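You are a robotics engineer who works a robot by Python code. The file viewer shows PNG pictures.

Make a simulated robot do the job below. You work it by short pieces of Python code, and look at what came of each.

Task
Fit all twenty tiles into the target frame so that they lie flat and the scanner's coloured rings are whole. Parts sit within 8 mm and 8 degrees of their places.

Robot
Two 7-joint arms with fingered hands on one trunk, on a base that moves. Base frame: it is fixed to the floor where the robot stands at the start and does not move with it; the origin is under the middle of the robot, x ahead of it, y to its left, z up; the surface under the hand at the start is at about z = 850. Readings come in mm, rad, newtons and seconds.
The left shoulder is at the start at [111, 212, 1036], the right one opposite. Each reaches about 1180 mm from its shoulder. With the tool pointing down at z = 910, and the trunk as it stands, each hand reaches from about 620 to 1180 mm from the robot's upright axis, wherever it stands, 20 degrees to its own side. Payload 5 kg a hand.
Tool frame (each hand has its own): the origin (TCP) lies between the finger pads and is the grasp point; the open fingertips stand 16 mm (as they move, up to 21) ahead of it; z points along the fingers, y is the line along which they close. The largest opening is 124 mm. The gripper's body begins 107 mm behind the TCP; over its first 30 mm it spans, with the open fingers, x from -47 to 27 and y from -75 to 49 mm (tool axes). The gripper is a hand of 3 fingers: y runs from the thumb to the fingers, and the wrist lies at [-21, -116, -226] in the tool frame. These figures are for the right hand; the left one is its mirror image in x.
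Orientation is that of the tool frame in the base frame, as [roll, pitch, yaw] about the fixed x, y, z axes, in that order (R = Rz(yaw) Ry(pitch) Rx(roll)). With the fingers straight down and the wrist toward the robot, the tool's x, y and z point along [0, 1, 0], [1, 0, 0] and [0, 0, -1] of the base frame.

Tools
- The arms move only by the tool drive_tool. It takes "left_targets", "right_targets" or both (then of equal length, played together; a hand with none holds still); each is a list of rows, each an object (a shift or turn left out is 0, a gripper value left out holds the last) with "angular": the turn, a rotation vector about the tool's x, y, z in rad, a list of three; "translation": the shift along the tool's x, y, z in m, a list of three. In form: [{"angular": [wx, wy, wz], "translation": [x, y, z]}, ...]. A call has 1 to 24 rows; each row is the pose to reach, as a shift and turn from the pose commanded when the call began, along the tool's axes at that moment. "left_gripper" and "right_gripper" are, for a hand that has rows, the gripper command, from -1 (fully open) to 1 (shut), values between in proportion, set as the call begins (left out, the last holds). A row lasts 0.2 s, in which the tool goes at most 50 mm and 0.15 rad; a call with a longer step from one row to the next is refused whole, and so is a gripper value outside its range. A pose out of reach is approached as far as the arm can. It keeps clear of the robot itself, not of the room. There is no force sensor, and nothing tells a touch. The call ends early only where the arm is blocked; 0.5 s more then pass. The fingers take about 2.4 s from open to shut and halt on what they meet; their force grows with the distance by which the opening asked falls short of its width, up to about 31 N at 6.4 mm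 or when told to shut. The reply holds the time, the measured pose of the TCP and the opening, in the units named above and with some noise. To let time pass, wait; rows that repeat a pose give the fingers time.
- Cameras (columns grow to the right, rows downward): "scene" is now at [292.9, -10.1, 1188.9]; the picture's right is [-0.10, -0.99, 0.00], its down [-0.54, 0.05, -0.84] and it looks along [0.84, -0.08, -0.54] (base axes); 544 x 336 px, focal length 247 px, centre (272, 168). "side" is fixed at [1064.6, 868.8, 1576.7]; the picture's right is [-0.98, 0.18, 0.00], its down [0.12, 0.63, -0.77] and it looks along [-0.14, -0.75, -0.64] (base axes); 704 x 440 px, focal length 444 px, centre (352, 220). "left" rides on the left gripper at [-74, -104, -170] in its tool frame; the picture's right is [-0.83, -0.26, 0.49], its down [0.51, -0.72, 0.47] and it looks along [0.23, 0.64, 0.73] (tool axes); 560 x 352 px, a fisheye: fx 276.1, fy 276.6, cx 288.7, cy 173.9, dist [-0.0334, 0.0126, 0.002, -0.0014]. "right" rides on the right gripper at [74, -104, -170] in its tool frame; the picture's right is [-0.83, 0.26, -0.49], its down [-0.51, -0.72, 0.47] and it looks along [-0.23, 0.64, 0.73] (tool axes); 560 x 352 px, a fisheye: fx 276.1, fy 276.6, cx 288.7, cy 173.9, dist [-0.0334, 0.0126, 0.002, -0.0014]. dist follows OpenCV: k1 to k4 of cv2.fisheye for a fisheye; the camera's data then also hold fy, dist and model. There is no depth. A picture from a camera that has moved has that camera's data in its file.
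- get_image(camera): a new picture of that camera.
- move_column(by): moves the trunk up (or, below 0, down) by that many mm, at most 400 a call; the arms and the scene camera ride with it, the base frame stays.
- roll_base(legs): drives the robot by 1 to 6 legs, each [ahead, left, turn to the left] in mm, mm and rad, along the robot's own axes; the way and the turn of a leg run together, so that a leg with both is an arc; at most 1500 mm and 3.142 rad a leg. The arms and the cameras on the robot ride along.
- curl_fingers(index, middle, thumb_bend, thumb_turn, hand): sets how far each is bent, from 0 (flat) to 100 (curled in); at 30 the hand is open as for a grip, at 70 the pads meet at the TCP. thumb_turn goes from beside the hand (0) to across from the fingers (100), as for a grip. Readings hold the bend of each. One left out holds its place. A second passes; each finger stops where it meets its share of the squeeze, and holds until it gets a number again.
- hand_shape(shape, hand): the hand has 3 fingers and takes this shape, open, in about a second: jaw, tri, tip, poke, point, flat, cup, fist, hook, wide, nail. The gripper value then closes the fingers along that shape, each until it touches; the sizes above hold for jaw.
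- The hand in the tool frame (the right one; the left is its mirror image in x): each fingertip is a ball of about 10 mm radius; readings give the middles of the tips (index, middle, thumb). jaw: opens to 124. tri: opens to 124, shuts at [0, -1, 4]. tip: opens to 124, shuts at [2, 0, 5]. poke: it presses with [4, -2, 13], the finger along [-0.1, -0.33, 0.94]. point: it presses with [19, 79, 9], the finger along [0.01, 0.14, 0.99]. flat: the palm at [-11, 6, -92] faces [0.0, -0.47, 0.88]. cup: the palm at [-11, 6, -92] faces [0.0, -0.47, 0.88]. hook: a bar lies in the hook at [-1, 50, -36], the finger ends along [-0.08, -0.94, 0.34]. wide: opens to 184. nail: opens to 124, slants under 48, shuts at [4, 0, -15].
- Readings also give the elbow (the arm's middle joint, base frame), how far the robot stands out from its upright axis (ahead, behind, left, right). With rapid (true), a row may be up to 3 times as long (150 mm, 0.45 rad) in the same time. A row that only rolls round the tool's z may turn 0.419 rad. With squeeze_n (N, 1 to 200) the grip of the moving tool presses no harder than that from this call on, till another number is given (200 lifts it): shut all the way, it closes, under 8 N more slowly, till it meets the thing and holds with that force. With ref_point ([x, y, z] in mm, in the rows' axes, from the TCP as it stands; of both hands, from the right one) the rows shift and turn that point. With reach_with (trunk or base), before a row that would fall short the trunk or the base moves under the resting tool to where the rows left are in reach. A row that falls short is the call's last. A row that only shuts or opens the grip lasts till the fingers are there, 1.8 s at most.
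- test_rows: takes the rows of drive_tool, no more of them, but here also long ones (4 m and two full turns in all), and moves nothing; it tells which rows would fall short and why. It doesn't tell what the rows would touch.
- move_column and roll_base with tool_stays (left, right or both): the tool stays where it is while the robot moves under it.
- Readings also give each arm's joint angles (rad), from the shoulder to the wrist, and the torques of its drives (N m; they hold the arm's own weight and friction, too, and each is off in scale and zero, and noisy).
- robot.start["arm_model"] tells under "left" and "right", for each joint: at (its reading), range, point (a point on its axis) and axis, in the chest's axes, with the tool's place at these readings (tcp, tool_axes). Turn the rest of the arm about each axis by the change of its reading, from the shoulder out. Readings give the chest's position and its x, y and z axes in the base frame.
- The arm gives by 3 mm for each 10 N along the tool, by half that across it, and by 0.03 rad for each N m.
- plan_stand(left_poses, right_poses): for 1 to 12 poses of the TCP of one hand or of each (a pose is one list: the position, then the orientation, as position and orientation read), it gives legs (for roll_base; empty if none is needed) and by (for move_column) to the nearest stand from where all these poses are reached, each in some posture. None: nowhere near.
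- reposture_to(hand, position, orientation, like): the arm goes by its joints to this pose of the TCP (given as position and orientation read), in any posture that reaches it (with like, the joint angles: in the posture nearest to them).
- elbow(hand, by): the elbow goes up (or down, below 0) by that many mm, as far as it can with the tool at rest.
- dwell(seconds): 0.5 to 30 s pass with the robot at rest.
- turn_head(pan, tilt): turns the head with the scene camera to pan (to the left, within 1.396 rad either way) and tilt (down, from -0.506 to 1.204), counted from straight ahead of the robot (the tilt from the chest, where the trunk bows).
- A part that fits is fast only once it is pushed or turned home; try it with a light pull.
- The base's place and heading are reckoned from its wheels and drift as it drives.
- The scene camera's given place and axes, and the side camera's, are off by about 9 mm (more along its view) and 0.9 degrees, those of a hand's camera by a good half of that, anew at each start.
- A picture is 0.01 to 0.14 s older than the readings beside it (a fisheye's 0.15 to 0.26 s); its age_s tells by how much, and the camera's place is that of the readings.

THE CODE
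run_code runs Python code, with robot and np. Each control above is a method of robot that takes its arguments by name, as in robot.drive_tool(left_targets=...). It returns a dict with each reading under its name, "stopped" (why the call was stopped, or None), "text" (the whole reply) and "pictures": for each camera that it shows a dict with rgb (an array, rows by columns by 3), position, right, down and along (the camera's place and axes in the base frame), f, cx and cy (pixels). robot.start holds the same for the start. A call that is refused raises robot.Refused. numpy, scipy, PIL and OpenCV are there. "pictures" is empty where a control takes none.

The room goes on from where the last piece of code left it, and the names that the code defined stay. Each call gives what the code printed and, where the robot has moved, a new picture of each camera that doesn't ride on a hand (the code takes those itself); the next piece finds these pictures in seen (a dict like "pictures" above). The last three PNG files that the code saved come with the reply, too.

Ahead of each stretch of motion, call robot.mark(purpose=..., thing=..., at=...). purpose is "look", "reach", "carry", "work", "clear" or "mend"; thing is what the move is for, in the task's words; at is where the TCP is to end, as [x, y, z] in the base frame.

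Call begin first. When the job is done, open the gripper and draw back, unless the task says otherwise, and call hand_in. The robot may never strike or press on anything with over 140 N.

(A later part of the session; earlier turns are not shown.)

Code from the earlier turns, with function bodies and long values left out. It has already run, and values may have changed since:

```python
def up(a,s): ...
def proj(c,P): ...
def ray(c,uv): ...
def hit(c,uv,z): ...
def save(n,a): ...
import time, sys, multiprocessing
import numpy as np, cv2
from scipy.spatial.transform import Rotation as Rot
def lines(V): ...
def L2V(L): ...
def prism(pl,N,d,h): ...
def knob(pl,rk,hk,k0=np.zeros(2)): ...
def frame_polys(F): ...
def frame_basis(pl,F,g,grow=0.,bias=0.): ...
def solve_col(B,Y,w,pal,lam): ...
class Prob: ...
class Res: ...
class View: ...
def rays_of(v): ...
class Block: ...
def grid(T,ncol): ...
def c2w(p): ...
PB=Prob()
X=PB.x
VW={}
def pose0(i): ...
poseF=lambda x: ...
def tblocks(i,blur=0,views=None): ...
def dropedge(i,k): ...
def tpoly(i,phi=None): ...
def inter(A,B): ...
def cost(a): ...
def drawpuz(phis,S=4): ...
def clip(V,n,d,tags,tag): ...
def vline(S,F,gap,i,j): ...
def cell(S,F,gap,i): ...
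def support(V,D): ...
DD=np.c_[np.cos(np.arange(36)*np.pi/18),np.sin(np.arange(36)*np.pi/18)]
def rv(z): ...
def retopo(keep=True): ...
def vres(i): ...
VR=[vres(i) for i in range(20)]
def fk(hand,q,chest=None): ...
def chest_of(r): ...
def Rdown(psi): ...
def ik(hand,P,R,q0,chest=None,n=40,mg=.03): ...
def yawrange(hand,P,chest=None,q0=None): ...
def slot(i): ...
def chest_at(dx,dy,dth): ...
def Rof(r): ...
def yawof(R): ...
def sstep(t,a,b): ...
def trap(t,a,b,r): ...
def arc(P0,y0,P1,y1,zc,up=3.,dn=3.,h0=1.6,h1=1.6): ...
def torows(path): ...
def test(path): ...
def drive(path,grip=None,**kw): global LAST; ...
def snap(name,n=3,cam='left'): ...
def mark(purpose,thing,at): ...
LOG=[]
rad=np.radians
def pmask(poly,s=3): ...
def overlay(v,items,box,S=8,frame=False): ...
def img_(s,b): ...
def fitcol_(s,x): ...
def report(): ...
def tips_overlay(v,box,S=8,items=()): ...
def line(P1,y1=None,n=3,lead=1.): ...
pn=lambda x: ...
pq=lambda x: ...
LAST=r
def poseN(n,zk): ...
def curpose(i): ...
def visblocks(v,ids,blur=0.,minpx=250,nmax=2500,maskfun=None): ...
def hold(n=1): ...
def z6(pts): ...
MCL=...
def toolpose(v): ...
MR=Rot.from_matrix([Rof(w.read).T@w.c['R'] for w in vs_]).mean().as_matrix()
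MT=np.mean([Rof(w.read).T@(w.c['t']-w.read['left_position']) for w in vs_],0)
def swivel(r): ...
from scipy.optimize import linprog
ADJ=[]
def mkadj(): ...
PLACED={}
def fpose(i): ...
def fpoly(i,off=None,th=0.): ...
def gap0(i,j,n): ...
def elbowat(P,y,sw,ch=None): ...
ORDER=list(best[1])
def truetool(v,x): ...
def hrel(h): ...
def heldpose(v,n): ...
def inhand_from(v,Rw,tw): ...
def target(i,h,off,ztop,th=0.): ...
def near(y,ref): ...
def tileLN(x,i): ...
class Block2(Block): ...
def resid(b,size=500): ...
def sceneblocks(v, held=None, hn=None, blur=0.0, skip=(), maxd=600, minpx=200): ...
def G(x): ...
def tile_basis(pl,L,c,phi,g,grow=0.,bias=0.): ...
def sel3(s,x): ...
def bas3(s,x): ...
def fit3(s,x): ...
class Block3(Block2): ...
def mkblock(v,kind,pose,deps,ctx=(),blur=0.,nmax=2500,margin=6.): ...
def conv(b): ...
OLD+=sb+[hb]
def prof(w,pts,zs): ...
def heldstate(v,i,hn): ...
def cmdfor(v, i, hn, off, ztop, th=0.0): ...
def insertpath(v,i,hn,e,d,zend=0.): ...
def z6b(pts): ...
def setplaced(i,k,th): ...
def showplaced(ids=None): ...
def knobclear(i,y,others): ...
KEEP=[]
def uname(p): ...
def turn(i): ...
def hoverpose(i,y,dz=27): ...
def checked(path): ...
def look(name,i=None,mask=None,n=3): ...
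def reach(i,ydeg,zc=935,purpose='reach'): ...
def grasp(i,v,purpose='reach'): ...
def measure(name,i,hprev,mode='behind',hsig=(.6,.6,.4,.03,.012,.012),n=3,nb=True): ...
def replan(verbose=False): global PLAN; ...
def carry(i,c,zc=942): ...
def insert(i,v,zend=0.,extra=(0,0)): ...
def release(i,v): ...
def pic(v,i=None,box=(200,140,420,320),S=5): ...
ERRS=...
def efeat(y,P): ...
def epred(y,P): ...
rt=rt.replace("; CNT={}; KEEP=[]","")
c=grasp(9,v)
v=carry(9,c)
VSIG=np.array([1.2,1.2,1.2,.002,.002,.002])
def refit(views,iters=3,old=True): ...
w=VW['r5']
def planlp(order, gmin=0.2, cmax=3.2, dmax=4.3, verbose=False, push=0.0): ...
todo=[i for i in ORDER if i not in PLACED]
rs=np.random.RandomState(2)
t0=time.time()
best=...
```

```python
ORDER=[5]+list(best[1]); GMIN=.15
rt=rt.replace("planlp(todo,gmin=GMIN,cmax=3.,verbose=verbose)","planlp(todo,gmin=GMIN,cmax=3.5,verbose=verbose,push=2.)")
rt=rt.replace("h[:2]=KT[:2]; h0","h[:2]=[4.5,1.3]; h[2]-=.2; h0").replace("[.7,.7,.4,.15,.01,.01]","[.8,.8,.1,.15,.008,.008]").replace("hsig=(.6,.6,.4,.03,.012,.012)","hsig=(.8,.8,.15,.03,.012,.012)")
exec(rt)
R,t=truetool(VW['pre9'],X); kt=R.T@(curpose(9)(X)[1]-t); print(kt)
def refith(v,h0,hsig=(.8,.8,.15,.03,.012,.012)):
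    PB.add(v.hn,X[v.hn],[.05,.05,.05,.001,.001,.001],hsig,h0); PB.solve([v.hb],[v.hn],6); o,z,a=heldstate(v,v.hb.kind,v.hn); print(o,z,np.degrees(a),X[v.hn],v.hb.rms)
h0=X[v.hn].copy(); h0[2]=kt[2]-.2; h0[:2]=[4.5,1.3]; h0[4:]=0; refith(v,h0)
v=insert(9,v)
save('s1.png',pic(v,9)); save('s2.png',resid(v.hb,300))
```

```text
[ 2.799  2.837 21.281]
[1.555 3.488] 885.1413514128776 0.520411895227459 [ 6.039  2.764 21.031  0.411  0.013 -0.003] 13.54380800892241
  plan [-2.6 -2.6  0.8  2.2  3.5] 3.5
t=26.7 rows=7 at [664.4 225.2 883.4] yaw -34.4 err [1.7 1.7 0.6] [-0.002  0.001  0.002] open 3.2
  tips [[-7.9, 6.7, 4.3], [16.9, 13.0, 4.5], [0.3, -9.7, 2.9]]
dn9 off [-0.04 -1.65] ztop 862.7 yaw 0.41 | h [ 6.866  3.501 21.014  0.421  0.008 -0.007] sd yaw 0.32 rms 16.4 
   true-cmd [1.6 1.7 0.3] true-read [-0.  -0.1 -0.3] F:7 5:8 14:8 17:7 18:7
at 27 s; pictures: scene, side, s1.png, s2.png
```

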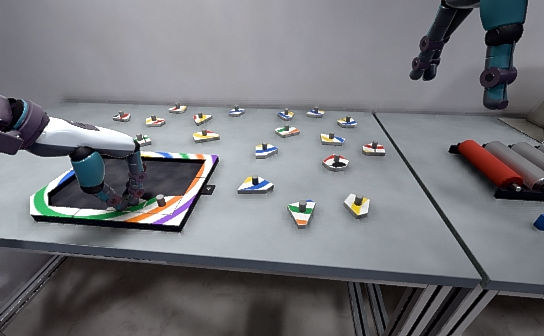

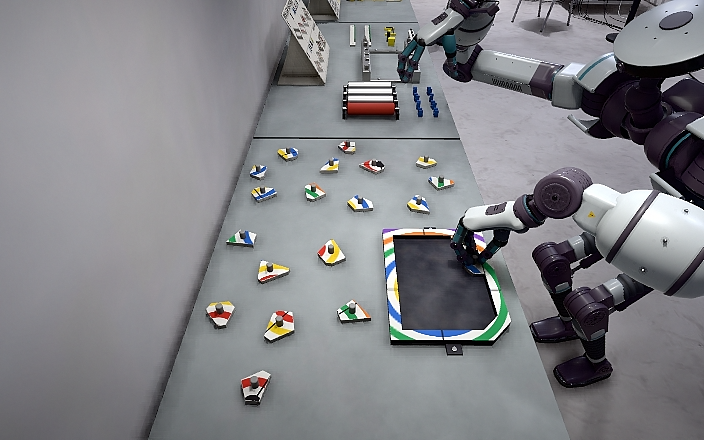

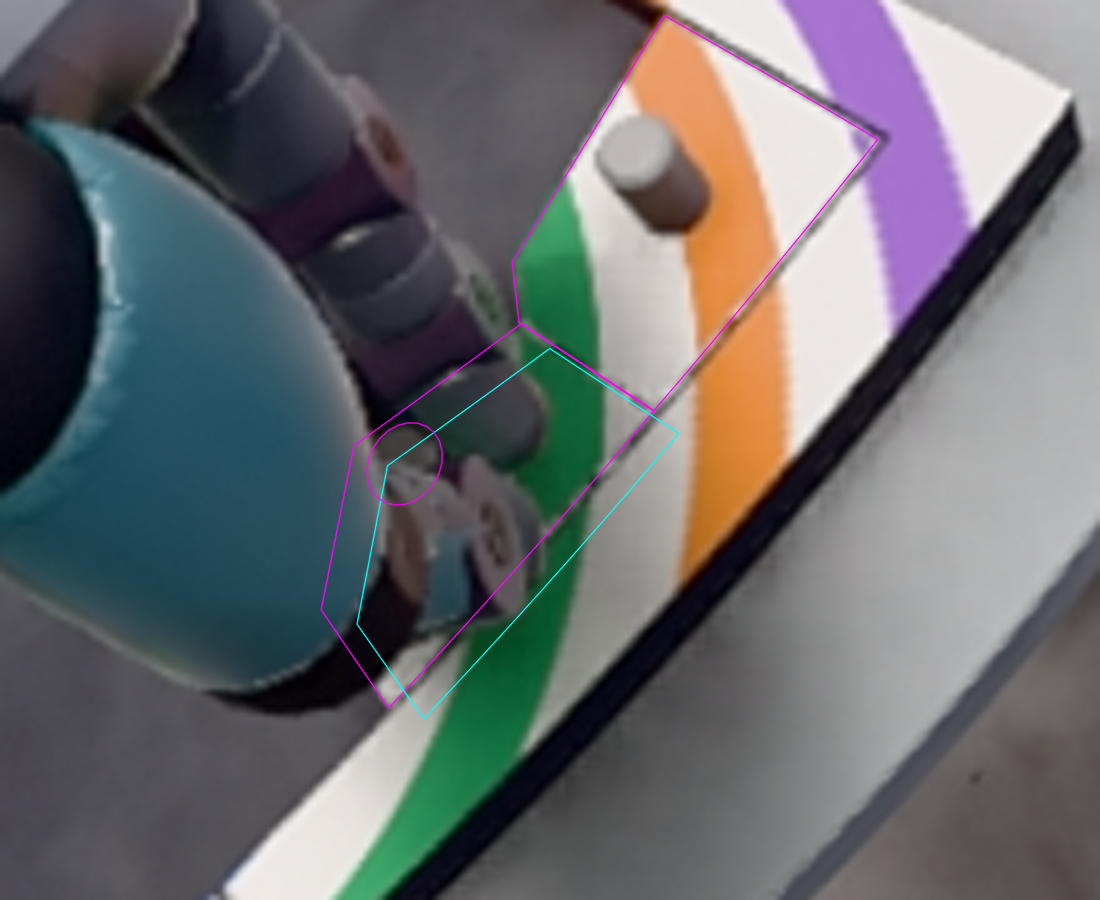

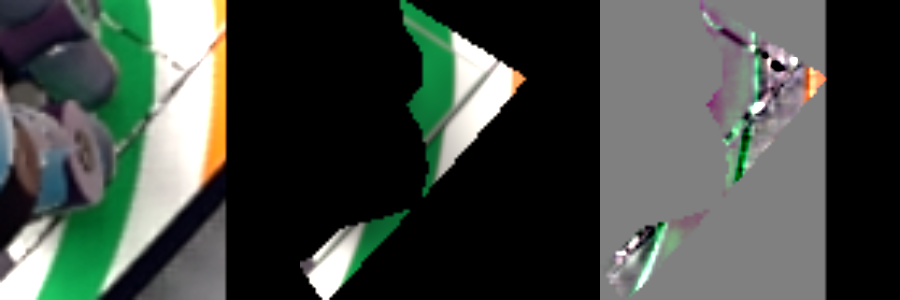

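```python
showplaced(); 
for r in LOG[-2:]: print(r['left_joint torques'],r['chest position'],r['chest axes'],r['left_joint angles'])
def ftop(w,u0,u1,v0,v1,S,z=0.,gam=.7):
    R,t=poseF(X); us=u1-(np.arange(int((u1-u0)*S))+.5)/S; vs=v1-(np.arange(int((v1-v0)*S))+.5)/S; U_,V_=np.meshgrid(us,vs,indexing='ij')
    uv=proj(w.camera(X),np.stack([U_,V_,0*U_+z],-1)@R.T+t).astype(np.float32)
    return 255*(np.maximum(cv2.remap(w.raw,uv[...,0],uv[...,1],cv2.INTER_CUBIC),0)/255)**gam
save('s0.png',np.vstack([ftop(VW[n],-125,-60,-180,-30,10) for n in('ov9','dn9')]))
for n in ('ov9','dn9'):
    w=VW[n]; R,t=poseF(X); print(n,'camera in frame',R.T@(w.camera(X)['t']-t))
```

```text
5:(-0.7,-0.7,0.2)
[38.1, -7.13, 14.79, -3.14, -0.09, 1.25, -0.1] [96.1, -0.2, 1050.9] [[0.7818, 0.0, -0.6235], [0.0, 1.0, 0.0], [0.6235, 0.0, 0.7818]] [2.436, 1.225, -1.576, 2.168, 1.484, -1.079, 0.412]
[32.61, -9.74, 11.43, 2.59, 1.58, 0.93, 0.1] [96.6, 0.3, 1044.2] [[0.7786, -0.0001, -0.6276], [-0.0001, 1.0, -0.0003], [0.6276, 0.0003, 0.7786]] [2.471, 1.23, -1.637, 2.189, 1.463, -1.042, 0.422]
ov9 camera in frame [-222.355 -103.792  217.07 ]
dn9 camera in frame [-226.11  -108.08   194.048]
at 27 s; pictures: s0.png
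```

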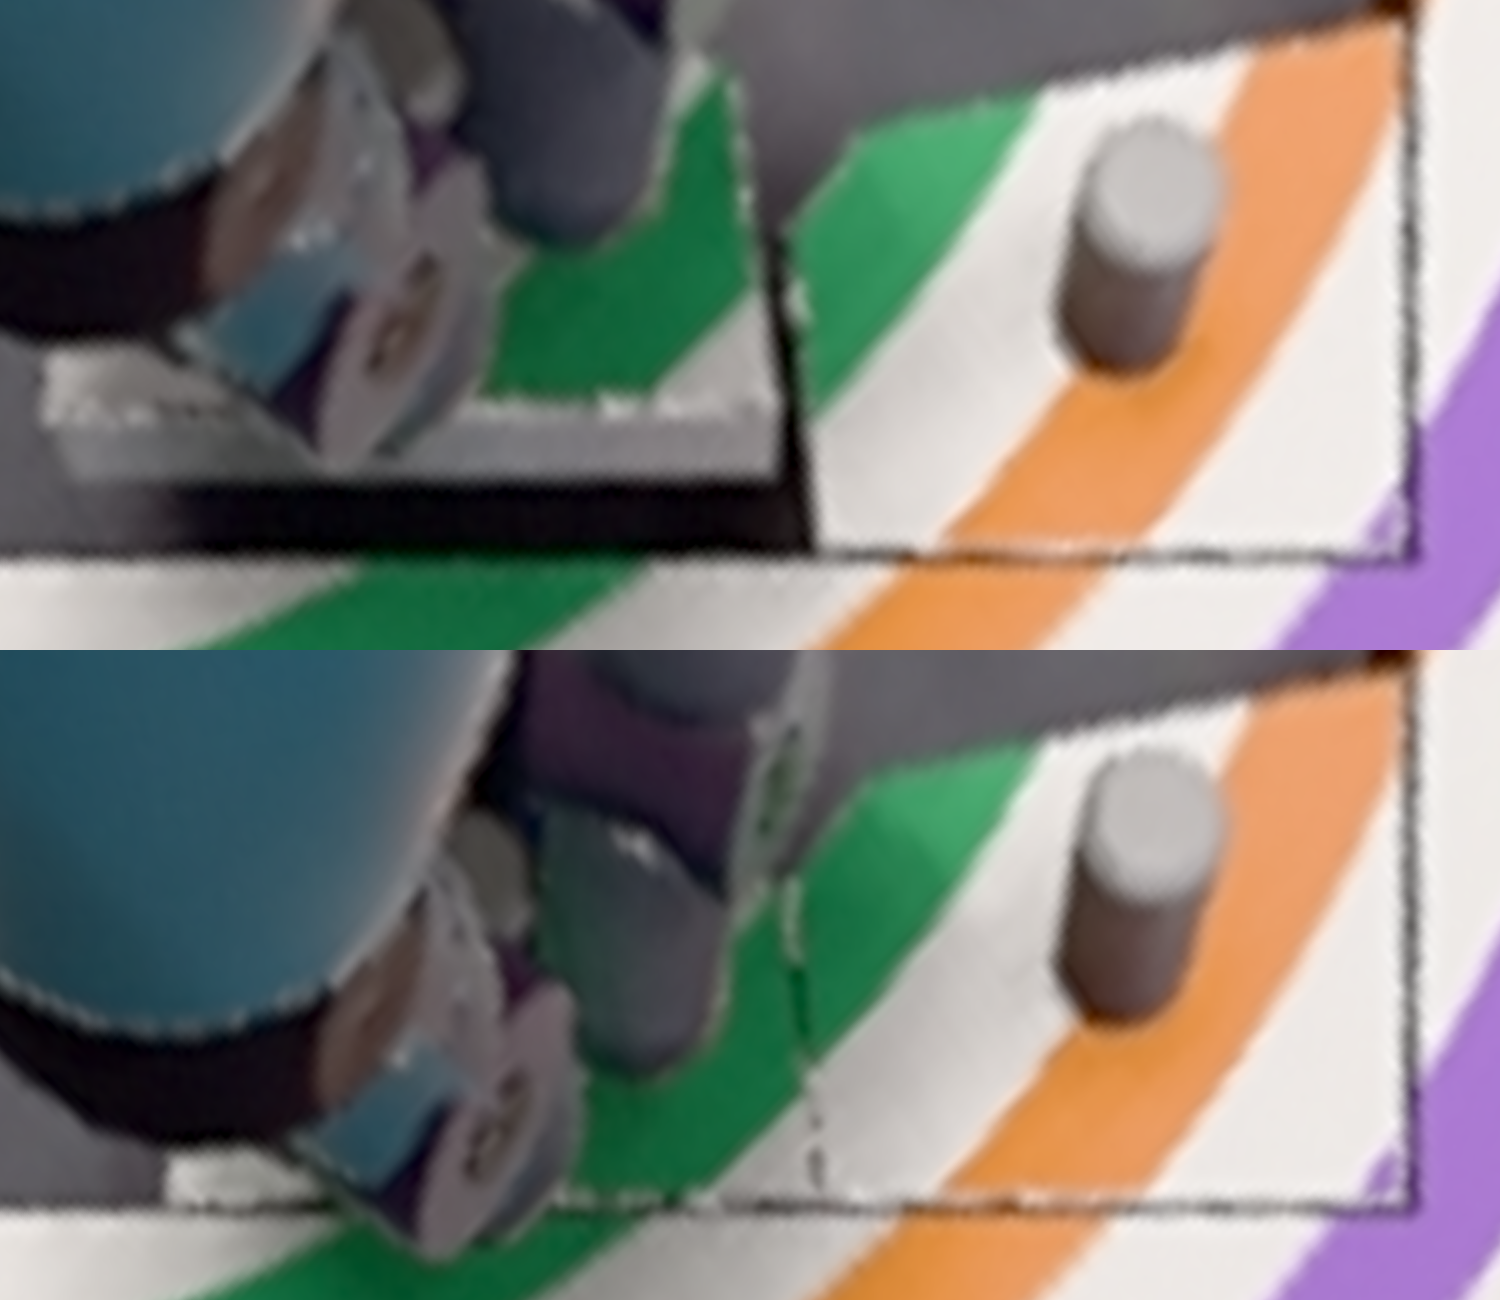

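```python
h0=X[v.hn].copy(); h0[2]-=1.8; refith(v,h0)
w=release(9,v)
print(LAST['left_joint torques'],LAST['chest position'])
save('s0.png',ftop(w,-125,-60,-180,-30,10)); save('s1.png',resid([b for b in w.sb if b.kind==9][0],300))
```

```text
[-1.027 -1.757] 864.4514381613718 0.3861513737896744 [ 6.369  2.642 19.26   0.42   0.006 -0.015] 16.33592411212017
t=28.2 rows=1 at [664.4 225.2 883.4] yaw -34.4 err [-1.   0.1  0.6] [-0.002  0.003 -0.002] open 24.6
rel9 true-cmd [-1.4 -0.5  0.5] true-read [-0.4 -0.7 -0.1] rms F:7 5:9 9:19 12:9 14:8 17:7 18:7 elbow [301.2, 651.7, 1071.9]
5:(-0.7,-0.7,0.2) 9:(-0.7,-1.7,-0.4)
[33.88, -7.36, 11.86, -3.07, 0.07, 0.66, -0.25] [96.2, -0.2, 1044.2]
at 28 s; pictures: scene, side, s0.png, s1.png
```

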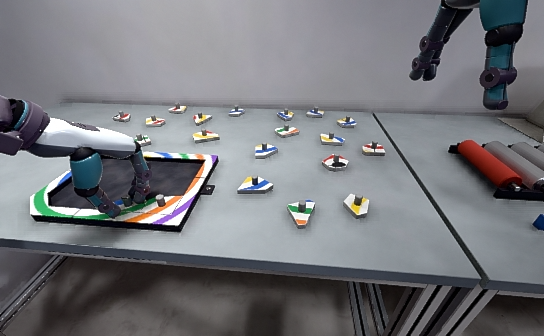

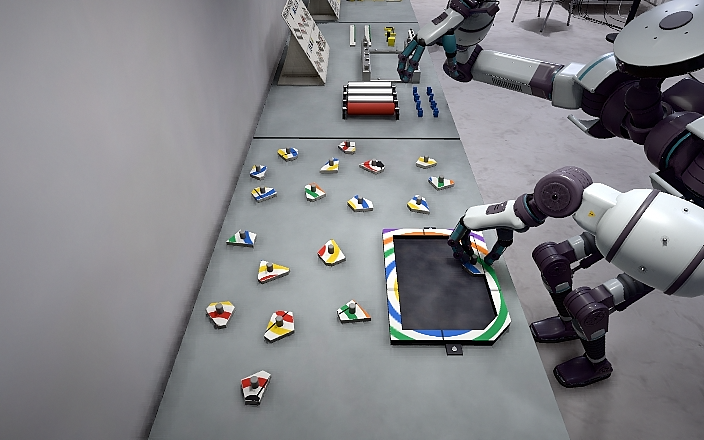

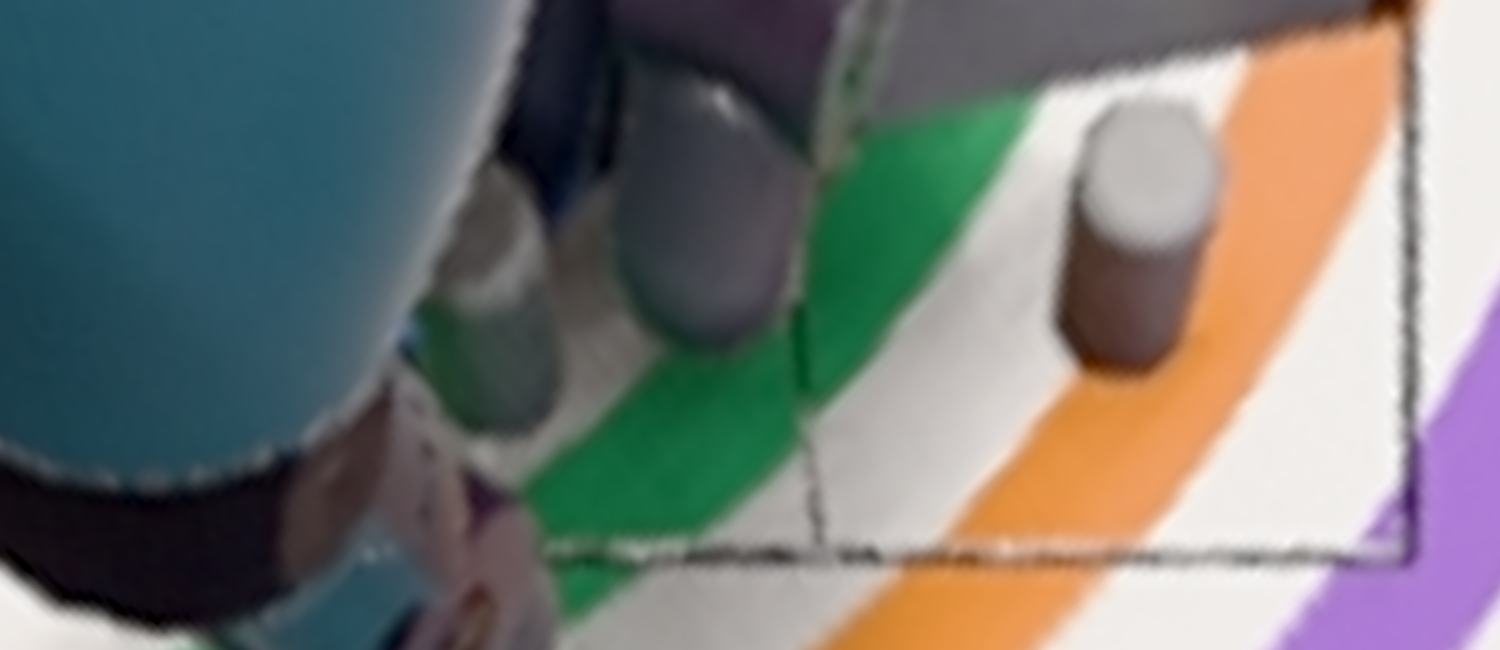

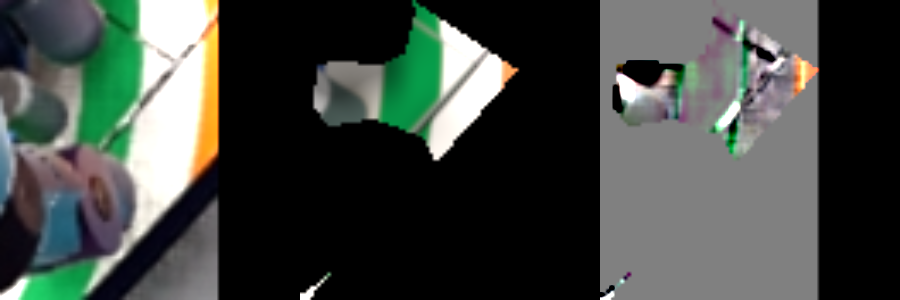

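```python
def gap0(i,j,n):
    A=fpoly(i)
    if j>=100: return lines(frame_polys(X['F']))[1][j-100]-(A@n).max()-2.0
    return (fpoly(j)@n).min()-(A@n).max()+GAPX
GAPX=.35; LEAD=1.0
def planlp(order,gmin=.1,cmax=3.,dmax=4.6,verbose=False,push=.0,G0=None):
    allo=[i for i in PLACED]+list(order); n=len(allo); ix={i:7*k for k,i in enumerate(allo)}; N=7*n+1; A=[];b=[]
    def row(d,rhs):
        r=np.zeros(N)
        for k,vv in d: r[k]+=vv
        A.append(r); b.append(rhs)
    for q,(i,j,nn) in enumerate(ADJ):
        g=gap0(i,j,nn) if G0 is None else G0[q]; t=lambda q,o,sg:[(ix[q]+o,sg*nn[0]),(ix[q]+o+1,sg*nn[1])] if q in ix else []
        both=i in PLACED and (j in PLACED or j>=100)
        row(t(i,0,1)+t(j,0,-1),max(g-gmin,0) if both else g-gmin)
        if both: continue
        late=i if (j not in ix or ix[i]>ix[j]) else j; other=j if late==i else i; sg=1 if late==i else -1
        row(t(late,2,sg)+([] if (other in PLACED and late==order[0]) else t(other,0,-sg))+[(ix[late]+4,1)],g+(LEAD if j>=100 else 0))
    c=np.zeros(N); c[-1]=-10; bd=[]
    for i in allo:
        k=ix[i]; P_=i in PLACED; c[k+5]=.5 if P_ else .03; c[k+6]=.05
        if not P_: row([(N-1,1),(k+4,-1)],0); c[k+4]=-1
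        for d in DD[::3]: row([(k,d[0]),(k+1,d[1]),(k+5,-1)],0); row([(k+2,d[0]),(k+3,d[1]),(k,-d[0]),(k+1,-d[1]),(k+6,-1)],0)
        bd+=[(None,None)]*4+[(None,cmax),(0,push if P_ else dmax),(0,8)]
    s=linprog(c,A_ub=np.array(A),b_ub=b,bounds=bd+[(None,cmax)])
    if not s.success: return None
    out={i:s.x[ix[i]:ix[i]+5] for i in allo}
    if verbose: print(' | '.join(f'{i} {out[i].round(1).tolist()}' for i in order))
    return out,s.x[-1],s.fun
G0=[gap0(*a) for a in ADJ]; res_=[]
for st in ([18,10,12,7,8,4,6,19,15,11,14,17,0,1,16,2,3,13],[18,10,12,14,17,6,7,19,0,1,2,8,15,16,13,3,11,4],[18,10,12,7,8,4,19,15,11,16,3,0,6,1,13,2,14,17]):
    rs=np.random.RandomState(2); best=(planlp(st,.2,3.,push=1,G0=G0)[2],st); t0=time.time(); print(best)
    while time.time()-t0<25:
        od=list(best[1]); i=od.pop(rs.randint(18)); od.insert(rs.randint(18),i)
        if max(od.index(18),od.index(10))>min(od.index(k) for k in (0,1,4,6,7,8)): continue
        _,cm,f=planlp(od,.2,3.,push=1,G0=G0)
        if f<best[0]-1e-6: best=(f,od,cm)
    print(best); planlp(best[1],.2,3.,push=1,G0=G0,verbose=True); res_.append(best)
```

```text
(-66.81349208058921, [18, 10, 12, 7, 8, 4, 6, 19, 15, 11, 14, 17, 0, 1, 16, 2, 3, 13])
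(-72.96012893975217, [18, 10, 12, 7, 4, 8, 19, 15, 6, 11, 14, 0, 1, 16, 17, 2, 3, 13], np.float64(2.647208584628677))
18 [-1.6, -0.5, 1.0, 1.2, 3.0] | 10 [-2.5, -0.4, 1.9, 1.4, 3.0] | 12 [-0.5, -0.3, -1.0, 7.7, 2.6] | 7 [-1.2, -1.2, 2.7, 2.5, 3.0] | 4 [0.6, -1.6, -1.2, 2.3, 3.0] | 8 [0.2, -0.9, 1.1, 7.1, 2.7] | 19 [-0.9, -2.0, -0.1, 0.9, 3.0] | 15 [-1.5, -2.0, 1.0, 1.3, 3.0] | 6 [-0.5, -2.4, 1.3, 3.1, 3.0] | 11 [0.6, -1.8, -0.9, 6.2, 2.6] | 14 [-0.4, -2.9, 1.5, -0.3, 3.0] | 0 [-1.4, -2.8, 1.6, 4.3, 3.0] | 1 [-1.1, -3.0, 3.1, 0.8, 3.0] | 16 [-0.1, -2.9, 2.6, 2.0, 3.0] | 17 [-2.5, -1.7, 0.2, -0.9, 2.6] | 2 [-3.1, -1.4, -0.0, -0.8, 2.7] | 3 [0.7, -2.5, -0.8, 0.0, 2.7] | 13 [-1.2, -1.1, -1.2, -1.1, 2.9]
(-64.9029252135376, [18, 10, 12, 14, 17, 6, 7, 19, 0, 1, 2, 8, 15, 16, 13, 3, 11, 4])
(-70.153140418866, [18, 10, 17, 12, 14, 6, 7, 4, 1, 19, 0, 2, 8, 15, 13, 3, 11, 16], np.float64(2.438075618477776))
18 [-1.6, -0.3, 1.0, 1.2, 3.0] | 10 [-2.6, -0.4, 1.8, 1.4, 3.0] | 17 [-0.5, 0.4, 0.4, -1.3, 3.0] | 12 [-3.0, -0.3, -0.9, 1.1, 2.6] | 14 [-0.1, 0.7, 1.4, -4.5, 3.0] | 6 [-0.5, -1.7, 7.5, -0.9, 2.4] | 7 [-1.2, -1.1, 2.8, 2.6, 3.0] | 4 [0.6, -2.7, -1.2, 1.2, 3.0] | 1 [-1.7, -1.3, 1.6, -1.1, 3.0] | 19 [-1.3, -1.4, 6.0, 1.9, 3.0] | 0 [-1.4, -1.0, 3.6, -2.8, 3.0] | 2 [-1.9, -1.3, 2.1, -1.1, 3.0] | 8 [-1.8, -0.6, 1.2, 6.9, 2.9] | 15 [-2.1, -0.9, 5.1, 2.6, 2.9] | 13 [-1.0, 0.4, -0.7, -0.6, 2.4] | 3 [0.7, 1.9, -1.1, -5.9, 3.0] | 11 [0.6, -3.4, -0.7, 0.4, 2.4] | 16 [1.5, -1.0, 1.5, -1.0, 2.4]
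(-62.501813033192384, [18, 10, 12, 7, 8, 4, 19, 15, 11, 16, 3, 0, 6, 1, 13, 2, 14, 17])
(-71.94132792761285, [18, 10, 12, 7, 4, 8, 11, 15, 16, 3, 19, 6, 13, 2, 17, 0, 14, 1], np.float64(2.526224708684629))
18 [-1.6, -0.4, 1.0, 1.2, 3.0] | 10 [-2.5, -0.4, 1.9, 1.4, 3.0] | 12 [0.5, -0.3, -0.9, 1.0, 2.5] | 7 [-1.2, -1.2, 2.8, 2.5, 3.0] | 4 [0.6, -1.2, -1.2, 2.7, 3.0] | 8 [-0.6, -2.0, 0.8, 6.0, 2.6] | 11 [0.6, -1.9, -1.2, 1.2, 3.0] | 15 [1.3, -2.4, -2.4, 3.3, 3.0] | 16 [3.1, -1.1, 1.1, 0.9, 3.0] | 3 [0.7, 0.0, -1.1, 5.1, 3.0] | 19 [-1.1, -1.9, -0.9, 2.0, 3.0] | 6 [-0.5, -2.4, 1.3, 3.3, 3.0] | 13 [0.5, 0.6, -7.5, -1.2, 3.0] | 2 [1.5, 0.6, -1.9, -1.1, 3.0] | 17 [2.1, 0.5, -3.2, -4.8, 3.0] | 0 [0.3, -4.2, 1.0, -0.2, 2.5] | 14 [0.1, -0.1, 0.9, -0.8, 2.5] | 1 [1.1, -1.9, 1.1, -1.9, 2.5]
at 28 s; pictures: none, as the robot has not moved
```

```python
ORDER=[5,9]+list(res_[0][1]); GMIN=.1
def visib(i,yplace):
    c=dict(VW['dn9'].c); m=X['m_left']; c['R']=MR@Rot.from_rotvec(m[3:]).as_matrix(); c['t']=MT+MR@m[:3]
    Rh,th=hrel(np.array([4.5,1.5,21,X['Fp'][2]-yplace,0,0])); V=L2V(X[f'L{i}']); N,d=lines(V); H=np.eye(3)*[1/1.**2,1/1.**2,1e-4]
    for k in range(len(V)):
        a,b=V[k],V[(k+1)%len(V)]; n=int(np.linalg.norm(b-a))+1; P=a+(b-a)*((np.arange(n)+.5)/n)[:,None]; uv=np.round(proj(c,np.c_[P,np.zeros(n)]@Rh.T+th)).astype(int)
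        P=P[MCL[uv[:,1],uv[:,0]]]; J=np.c_[np.tile(N[k],(len(P),1)),(P[:,0]*N[k][1]-P[:,1]*N[k][0])/30]; H+=J.T@J/1.2**2
    return np.sqrt(np.trace(np.linalg.inv(H)))
ys=list(range(-105,106,15)); print('          ',' '.join(f'{y:7d}' for y in ys))
for n,i in enumerate(ORDER):
    if i in PLACED: continue
    print(f'{i:2d} t{np.degrees(turn(i)):5.0f}  ',' '.join(f'{knobclear(i,rad(y),ORDER[:n]):3.0f}/{visib(i,rad(y)):.1f}' for y in ys))
cs=VW['side0'].camera(X); cl=VW['g5c'].camera(X)
print('wall foot',hit(cl,np.array([[1185,0],[960,205],[770,385]])/3,847).round(),hit(VW['hov9'].camera(X),np.array([[1000,5],[1350,115],[1670,280]])/3,847).round())
print('table back edge',hit(cs,np.array([[254,137],[200,290],[150,437]]),847).round())
```

```text
-105     -90     -75     -60     -45     -30     -15       0      15      30      45      60      75      90     105
18 t   77    15/0.5  21/0.4  25/0.5  18/0.4  13/0.4   8/0.5   5/0.5   5/0.9   9/0.8  14/0.7  20/0.6  26/0.4  26/0.3  20/0.3  15/0.4
10 t   52    17/0.3  11/0.4   5/0.4   0/0.5  -3/0.7  -2/0.7   3/0.5   9/0.4  15/0.4  21/0.4  19/0.4  13/0.4   7/0.6   2/0.6  -1/0.5
12 t   56    24/0.5  30/0.5  27/0.5  21/0.5  16/0.5  13/0.5  12/0.3  14/0.3  18/0.3  23/0.3  29/0.3  35/0.4  29/0.4  23/0.7  18/0.7
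 7 t  105     3/0.4   6/0.6   1/0.6   2/0.6   6/0.6   7/0.6   9/0.7  13/0.5  19/0.4  16/0.4  10/0.4   5/0.4   3/0.4   4/0.7   8/0.7
 4 t  -83     7/0.4   5/0.4   9/0.4  12/0.5  16/0.4  22/0.4  27/0.5  22/0.5  16/0.5  11/0.5   8/0.4   8/0.4  10/0.5  15/0.4  20/0.4
 8 t   63    16/0.4  15/0.4  12/0.6   9/0.5   6/0.5   8/0.5  10/0.5   6/0.5   8/0.6  12/0.6  15/0.5  18/0.4  20/0.4  24/0.4  20/0.4
19 t  160     2/0.6   7/0.6   1/0.5   1/0.5   5/0.8   8/0.7  13/0.6  11/0.4   8/0.4   9/0.5  11/0.7   6/0.7   3/0.7   3/1.0   7/0.9
15 t  101     7/0.5  11/0.5   6/0.5   6/0.6  11/0.9  14/0.8  16/0.6  18/0.4  21/0.4  21/0.4  16/0.4  11/0.4   8/0.4   9/0.4  12/0.6
 6 t   56    10/0.3   6/0.3   5/0.4   9/0.4   7/0.4   5/0.4   8/0.4  12/0.7  16/0.6  21/0.4  27/0.4  22/0.4  17/0.4  11/0.5   8/0.5
11 t  153    22/0.3  22/0.3  19/0.3  21/0.4  19/0.5  15/0.4  13/0.4  14/0.4  17/0.4  22/0.5  26/0.5  23/0.5  22/0.3  23/0.3  21/0.3
14 t  -52    16/0.4  15/0.3  13/0.3  15/0.3  19/0.4  23/0.4  28/0.4  34/0.6  30/0.5  24/0.5  19/0.4  16/0.4  15/0.4  17/0.5  21/0.5
 0 t  -65     1/0.5   2/1.1   1/0.9   6/0.7   3/0.5   0/0.5   4/0.5   7/0.5   5/0.5   2/0.5   3/0.6   7/0.6  13/0.5   7/0.5   4/0.5
 1 t -119    -4/0.5   2/0.5  -1/0.5  -4/0.5  -0/0.6   3/0.6   8/0.6  13/0.4  19/0.4  15/0.4   9/0.4   3/0.4  -1/0.4  -2/0.9   1/0.8
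16 t   -1    12/0.6  11/0.6  13/0.5  14/0.5  11/0.6  12/0.6  16/0.6  15/0.5  17/0.4  16/0.4  14/0.4  15/0.4  19/0.4  15/0.4  13/0.4
17 t  -97     9/0.8  12/0.7  16/0.6  14/0.4  16/0.4  20/0.4  19/0.4  13/0.4  10/0.4   9/0.4  10/0.5  15/0.4  18/0.4  17/0.4  18/0.4
 2 t   38     8/0.4  12/0.4  16/0.4  14/0.3  12/0.3  12/0.4  15/0.4  15/0.4  11/0.4   9/0.4  10/0.4  14/0.6  20/0.6  16/0.6  13/0.3
 3 t  112     6/0.4  10/0.4  14/0.5  19/0.6  25/0.4  21/0.3  15/0.3  10/0.3   6/0.4   6/0.4   8/0.7  12/0.7  18/0.5  24/0.4  27/0.3
13 t  115     3/0.6   6/0.5   7/0.5   3/0.5   5/0.5   9/0.4  13/0.4  11/0.4  11/0.3  14/0.4  17/0.4  11/0.4   7/0.4   5/0.4   7/0.8
wall foot [[1170. -345.  847.]
 [1199. -160.  847.]
 [1223.  -46.  847.]] [[1376.  735.  847.]
 [1315.  443.  847.]
 [1285.  281.  847.]]
table back edge [[1143. -455.  847.]
 [1268.  188.  847.]
 [1324.  492.  847.]]
at 28 s; pictures: none, as the robot has not moved
```

```python
def vplane(n,p0,p1):
    w=VW[n]; c=w.camera(X); g=cv2.GaussianBlur(w.raw.mean(2),(0,0),.7); p0=np.array(p0,float); p1=np.array(p1,float); d=(p1-p0)/np.linalg.norm(p1-p0); nn=np.array([-d[1],d[0]]); pts=[]
    for s_ in np.linspace(.1,.9,14):
        q=p0+(p1-p0)*s_+np.arange(-6,6.1,.25)[:,None]*nn; val=cv2.remap(g,q[None,:,0].astype(np.float32),q[None,:,1].astype(np.float32),cv2.INTER_LINEAR)[0]; pts.append(q[val.argmin()])
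    D=ray(c,np.array(pts)); az=np.arctan2(D[:,1],D[:,0]); print(n,c['t'].round(),np.degrees(az).round(2)); return c['t'][:2],np.median(az)
Ls=[vplane('o5',(128,0),(183,53)),vplane('hov9',(275,0),(291,21)),vplane('left0',(2,80),(88,146))]
A=np.array([[-np.sin(a),np.cos(a)] for t,a in Ls]); b=np.array([A[k]@Ls[k][0] for k in range(3)]); cor=np.linalg.lstsq(A,b,rcond=None)[0]; print(cor,A@cor-b,'beyond table edge',(cor[0]-1232-.187*cor[1])*.983)
for r in LOG: print(r['left_position'],round(np.degrees(yawof(Rof(r)))),r['left_opening'],r['stands out'], round(r['stands out'][0]-r['left_position'][0]))
save('s0.png',np.hstack([up(VW['side0'].raw[0:200,200:330],4),up(VW['scene0'].raw[50:150,300:440],8)]))
```

```text
o5 [ 625.   51. 1080.] [51.79 51.77 51.71 51.69 51.72 51.75 51.73 51.71 51.74 51.72 51.8  51.73 51.76 51.79]
hov9 [1019.  282. 1082.] [60.89 62.02 62.   61.99 62.18 62.16 62.14 62.02 62.   62.03 62.06 62.04 62.07 62.  ]
left0 [ 628.  324. 1264.] [43.25 43.26 43.27 43.24 43.22 43.21 43.26 43.21 43.22 43.29 43.27 43.2  43.25 43.24]
[1452.595 1099.545] [-0.3    0.138  0.166] beyond table edge 14.725702051655796
[1070.1, 33.1, 933.5] -30 28.2 [1147.0, 302.0, 350.0, 697.0] 77
[1067.4, 29.6, 881.6] -30 28.2 [1144.0, 302.0, 361.0, 697.0] 77
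[1011.2, -3.5, 881.4] -30 28.2 [1087.0, 303.0, 395.0, 696.0] 76
[1011.2, -3.4, 881.0] -30 3.1 [1077.0, 303.0, 396.0, 696.0] 66
[670.0, 169.6, 904.4] 35 0.7 [727.0, 302.0, 625.0, 697.0] 57
[664.4, 162.5, 886.7] 35 0.7 [726.0, 302.0, 622.0, 696.0] 62
[663.8, 161.5, 886.1] 35 20.2 [726.0, 302.0, 622.0, 696.0] 62
[993.6, 403.3, 906.2] 67 20.0 [1040.0, 302.0, 542.0, 696.0] 46
[993.5, 400.1, 878.7] 67 20.0 [1040.0, 302.0, 544.0, 696.0] 46
[993.0, 399.1, 878.7] 67 4.5 [1041.0, 302.0, 544.0, 696.0] 48
[670.3, 230.6, 903.6] -34 3.5 [738.0, 302.0, 730.0, 698.0] 68
[666.1, 226.9, 884.0] -34 3.2 [734.0, 303.0, 732.0, 695.0] 68
[663.4, 225.3, 884.0] -35 24.6 [737.0, 303.0, 732.0, 696.0] 74
at 28 s; pictures: s0.png
```

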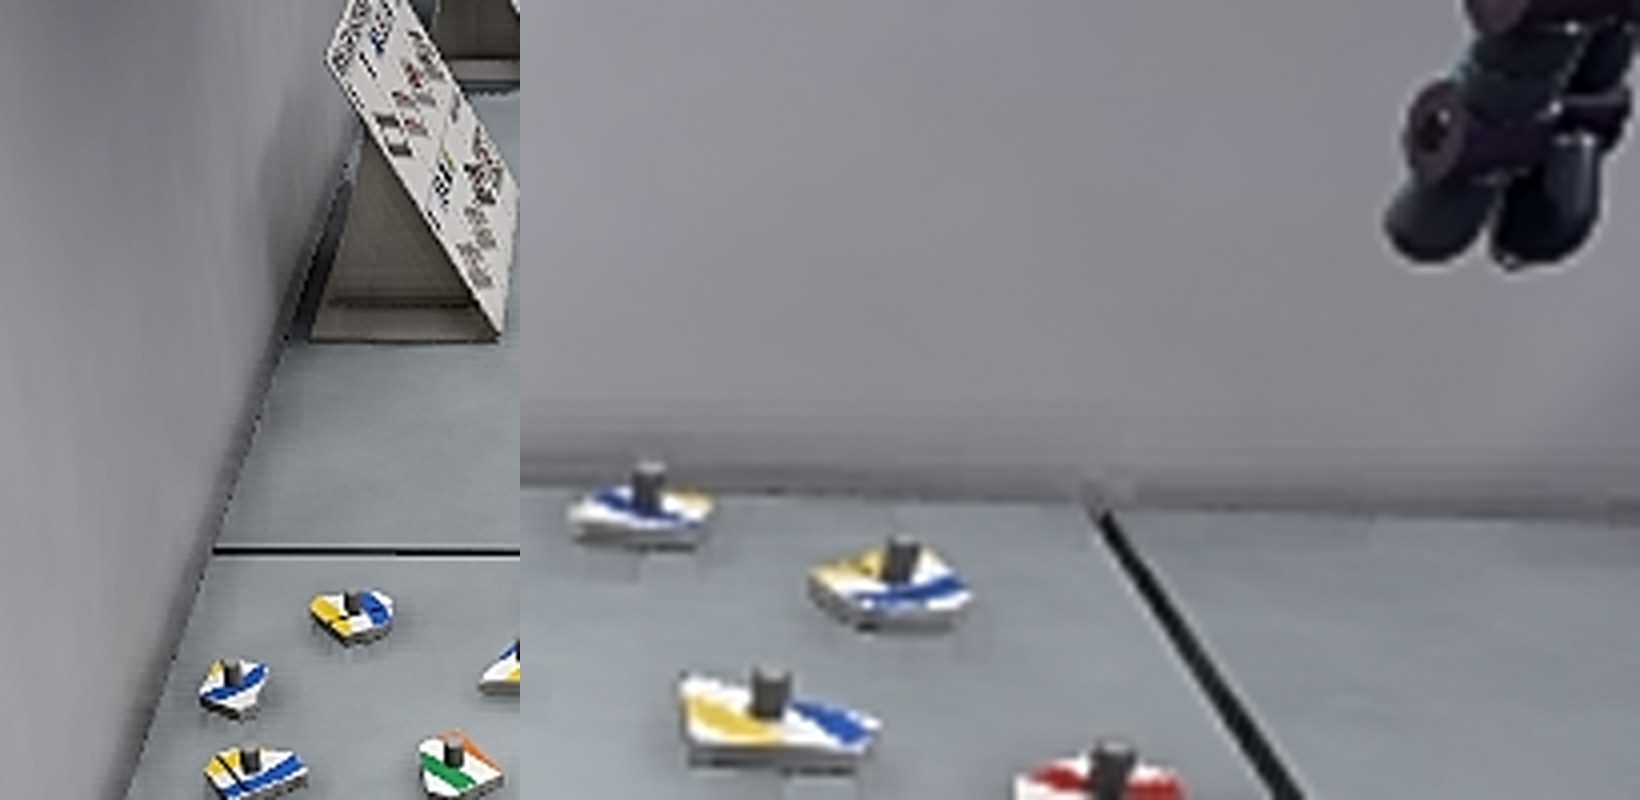

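```python
res2=[]
for st in ([18,10,12,7,4,8,19,15,6,11,14,1,0,16,17,2,3,13],[18,10,12,6,14,17,7,19,1,0,4,8,15,11,16,2,3,13],[18,10,12,7,4,8,11,6,14,1,19,0,15,16,17,2,3,13]):
    rs=np.random.RandomState(3); best=(planlp(st,.2,3.,push=1,G0=G0)[2],st); t0=time.time(); print(best)
    while time.time()-t0<30:
        od=list(best[1]); i=od.pop(rs.randint(18)); od.insert(rs.randint(18),i)
        if max(od.index(18),od.index(10))>min(od.index(k) for k in (0,1,4,6,7,8)) or od.index(1)>od.index(0): continue
        _,cm,f=planlp(od,.2,3.,push=1,G0=G0)
        if f<best[0]-1e-6: best=(f,od,cm)
    print(best); planlp(best[1],.2,3.,push=1,G0=G0,verbose=True); res2.append(best)
```

```text
(-59.8242227708633, [18, 10, 12, 7, 4, 8, 19, 15, 6, 11, 14, 1, 0, 16, 17, 2, 3, 13])
(-65.33964908119859, [18, 13, 17, 10, 12, 7, 4, 14, 8, 6, 19, 2, 3, 11, 15, 1, 0, 16], np.float64(2.1639362551639887))
18 [-1.6, -0.5, 1.0, 1.2, 3.0] | 13 [0.1, 0.5, -1.3, -1.2, 3.0] | 17 [1.3, 0.5, 0.8, -1.3, 3.0] | 10 [-2.4, -0.4, 1.9, 1.4, 3.0] | 12 [-0.6, -0.3, -0.8, 1.0, 2.5] | 7 [-1.2, -1.3, 2.7, 2.4, 3.0] | 4 [0.6, -1.6, -1.2, 2.2, 3.0] | 14 [0.9, 1.6, 1.4, -2.7, 3.0] | 8 [-1.3, -1.7, 0.9, 6.3, 2.7] | 6 [-0.5, 0.0, 0.9, -0.1, 2.6] | 19 [-2.4, -0.8, 3.8, 1.4, 3.0] | 2 [0.6, 0.7, 1.1, -5.4, 3.0] | 3 [0.7, 1.5, -0.3, -6.5, 2.2] | 11 [0.6, -2.4, -0.8, -0.0, 2.5] | 15 [1.2, -2.0, -1.2, 0.6, 2.2] | 1 [0.1, 0.9, 5.0, -5.5, 2.2] | 0 [-0.3, -0.5, 0.5, -0.7, 2.2] | 16 [1.1, -0.5, 1.1, -0.5, 2.2]
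(-73.36960911736526, [18, 10, 12, 6, 14, 17, 7, 19, 1, 0, 4, 8, 15, 11, 16, 2, 3, 13])
(-73.36960911736526, [18, 10, 12, 6, 14, 17, 7, 19, 1, 0, 4, 8, 15, 11, 16, 2, 3, 13])
18 [-1.6, -0.4, 1.0, 1.2, 3.0] | 10 [-2.5, -0.4, 1.8, 1.4, 3.0] | 12 [-0.3, -0.3, -1.0, 7.7, 2.7] | 6 [-0.5, -2.2, 1.3, 0.5, 3.0] | 14 [-0.4, -2.8, 1.8, -0.0, 3.0] | 17 [-2.5, -1.6, 1.2, -1.3, 3.0] | 7 [-1.2, -1.1, 2.7, 2.6, 3.0] | 19 [-0.9, -1.5, 6.4, 1.8, 2.9] | 1 [-1.2, -2.5, 2.2, -2.4, 3.0] | 0 [-1.4, -2.3, 5.1, -3.8, 3.0] | 4 [0.6, -1.5, -1.2, 2.4, 3.0] | 8 [-0.4, -1.4, 0.9, 6.6, 2.7] | 15 [-1.7, -1.7, 5.6, 1.7, 2.9] | 11 [0.6, -2.1, -0.9, 5.9, 2.7] | 16 [-0.1, -3.3, 2.1, 1.4, 3.0] | 2 [-3.0, -1.2, 0.5, -0.8, 2.7] | 3 [0.6, -2.4, -0.8, -0.3, 2.7] | 13 [-1.1, -1.0, -1.1, -1.0, 2.8]
(-61.82279817008041, [18, 10, 12, 7, 4, 8, 11, 6, 14, 1, 19, 0, 15, 16, 17, 2, 3, 13])
(-73.58010854630732, [18, 10, 12, 7, 4, 8, 19, 6, 14, 17, 1, 0, 15, 11, 16, 2, 3, 13], np.float64(2.695294482017416))
18 [-1.6, -0.4, 1.0, 1.2, 3.0] | 10 [-2.5, -0.4, 1.8, 1.4, 3.0] | 12 [-0.3, -0.3, -1.0, 7.7, 2.7] | 7 [-1.2, -1.1, 2.7, 2.6, 3.0] | 4 [0.6, -1.5, -1.2, 2.4, 3.0] | 8 [-0.4, -1.4, 0.9, 6.6, 2.7] | 19 [-0.9, -1.9, -0.0, 1.1, 3.0] | 6 [-0.5, -2.2, 1.3, 3.2, 3.0] | 14 [-0.4, -2.8, 1.8, -0.0, 3.0] | 17 [-2.5, -1.6, 1.2, -1.3, 3.0] | 1 [-1.2, -2.5, 2.2, -2.4, 3.0] | 0 [-1.4, -2.3, 4.7, -3.8, 3.0] | 15 [-1.7, -1.7, 5.6, 1.8, 2.9] | 11 [0.6, -2.1, -0.9, 5.9, 2.7] | 16 [-0.1, -3.3, 2.2, 1.4, 3.0] | 2 [-3.0, -1.1, 0.5, -0.8, 2.7] | 3 [0.6, -2.3, -0.8, -0.3, 2.7] | 13 [-1.1, -1.0, -1.1, -1.0, 2.8]
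at 28 s; pictures: none, as the robot has not moved
```

```python
ORDER=[5,9]+list(res2[2][1])
rt=rt.replace("cmax=3.5,verbose=verbose,push=2.)","cmax=3.2,verbose=verbose,push=.6)")
rt=rt.replace("PLAN[i][:2]+extra; o,z,a","PLAN[i][:2]+extra; d=d+(d-e)/max(np.linalg.norm(d-e),1.5)*.5; o,z,a")
rt=rt.replace("(e+(d-e)*.6,zf+1.),(d,zf+zend),(d,zf+zend)]","(e+(d-e)*.6,zf+1.2),(d,zf+.7),(d,zf+zend),(d,zf+zend)]")
exec(rt)
v=reach(18,-25)
c=grasp(18,v)
v=carry(18,c)
save('s1.png',pic(v,18,S=4)); save('s2.png',np.vstack([resid(c.hb,250),resid(v.hb,250)]))
```

```text
t=31.1 rows=13 at [630.8 -94.  906.5] yaw -25.0 err [ 0.4 -1.2  0.4] [-0.004 -0.001 -0.003] open 19.4
hov18 true-cmd [-0.7 -0.9  0.9] true-read [-1.1  0.4  0.5] rms F:7 13:8 15:9 16:10 17:7 18:14 19:7 elbow [528.9, 418.5, 1147.6]
t=32.4 rows=5 at [631.5 -92.5 878.7] yaw -25.0 err [ 0.6 -0.   0.3] [-0.004 -0.001 -0.003] open 19.4
pre18 true-cmd [ 0.2 -0.5  1.6] true-read [-0.5 -0.5  1.2] rms F:7 13:8 15:9 16:11 17:7 18:19 19:7 elbow [532.3, 419.1, 1131.3]
  knob in tool [ 3.1  0.9 21.6]
t=33.5 rows=1 at [631.5 -92.5 878.7] yaw -25.0 err [0.6 0.1 0.4] [-0.004 -0.001 -0.003] open 2.9
  tips [[-9.1, 11.9, 4.7], [15.1, 12.6, 5.2], [0.1, -11.1, 3.7]]
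  in hand [ 3.423  1.081 20.772 -1.088  0.015  0.008] sd [0.073 0.112 0.099 0.004 0.006 0.007] turned 0.3 rms 14.3
  plan [-1.7 -0.3  1.1  1.4  3.2] least clearance to come 2.85
t=36.8 rows=15 at [715.4 163.3 903.6] yaw 51.5 err [-0.8  0.6 -0.6] [ 0.    -0.    -0.001] open 4.6
  tips [[-7.8, 11.0, 5.2], [16.0, 11.1, 3.6], [0.6, -11.0, 3.0]] elbow [473.7, 501.1, 1155.1]
ov18 off [-0.27  3.49] ztop 881.98 yaw -1.1 | h [ 5.026  3.454 20.752 -1.106  0.049  0.008] sd yaw 0.2 rms 13.9 
   true-cmd [-1.4  2.3 -0.9] true-read [-0.5  1.7 -0.3] F:7 5:11 10:7 11:7 14:7 17:8
at 37 s; pictures: scene, side, s1.png, s2.png
```

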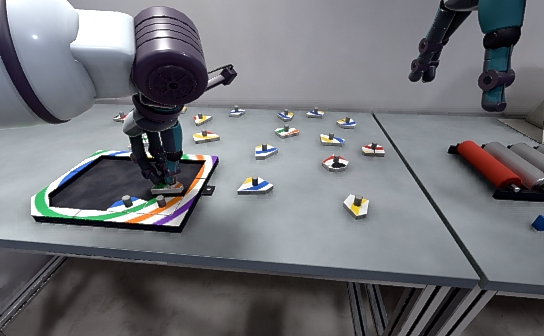

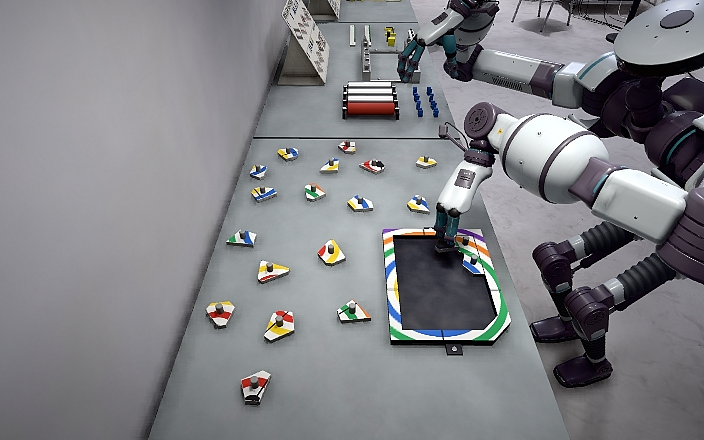

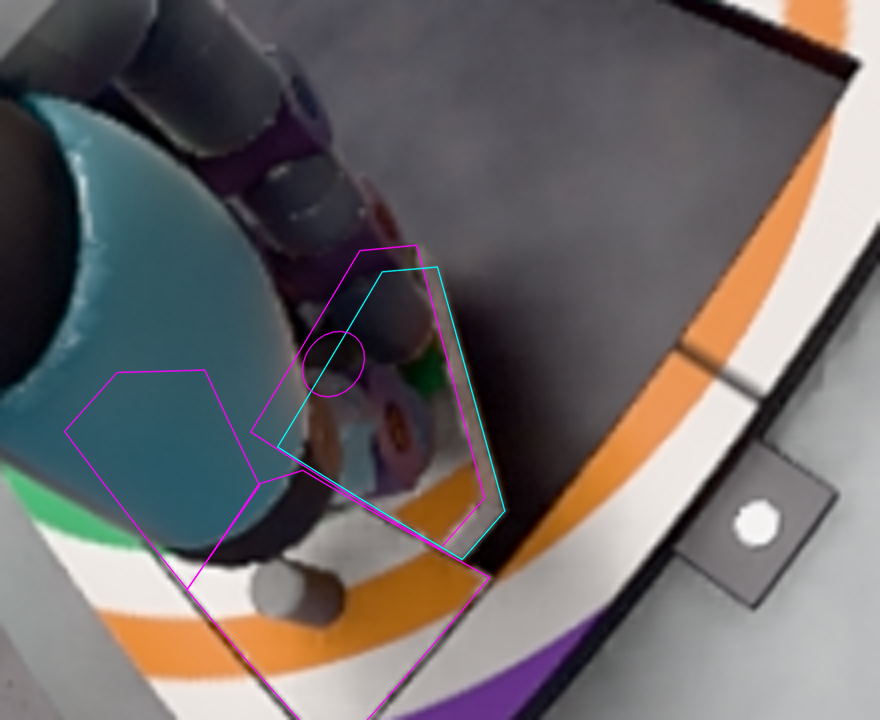

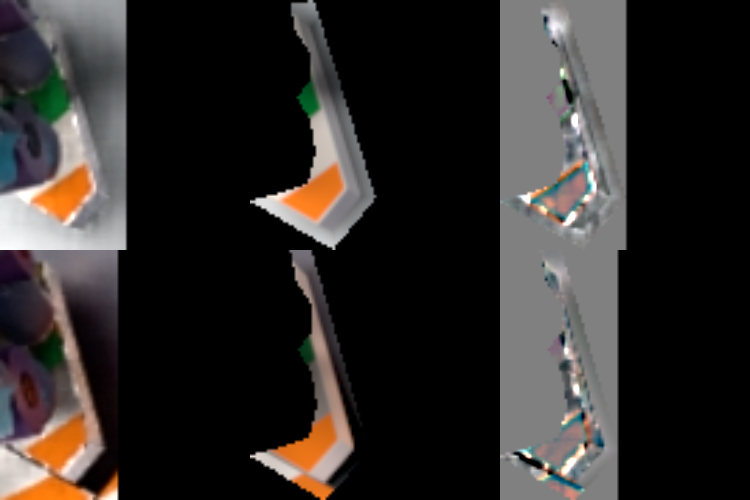

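```python
v=insert(18,v); print(LOG[-2]['left_joint torques'],LOG[-1]['left_joint torques'])
save('s1.png',pic(v,18,S=4)); save('s0.png',ftop(v,-125,0,-180,-60,7))
```

```text
plan [-1.8 -0.4  1.   1.4  3.2] 2.87
t=38.9 rows=8 at [712.8 159.6 886.1] yaw 52.6 err [-0.1  0.6  0.9] [ 0.001 -0.001 -0.002] open 2.3
  tips [[-7.8, 11.0, 5.2], [16.3, 11.3, 4.7], [-0.8, -11.1, 4.5]]
dn18 off [-1.2  -0.09] ztop 864.95 yaw 0.88 | h [ 4.997  3.28  20.775 -1.09   0.044  0.006] sd yaw 0.35 rms 14.1 
   true-cmd [-0.2  2.9 -0.4] true-read [-0.   2.3 -1.3] F:7 5:11 10:8 11:7 14:7 17:7
[50.36, -4.99, 13.13, -4.77, -0.65, -0.53, -0.11] [49.17, -7.3, 13.69, -3.6, -0.48, 0.05, -0.09]
at 39 s; pictures: scene, side, s1.png, s0.png
```

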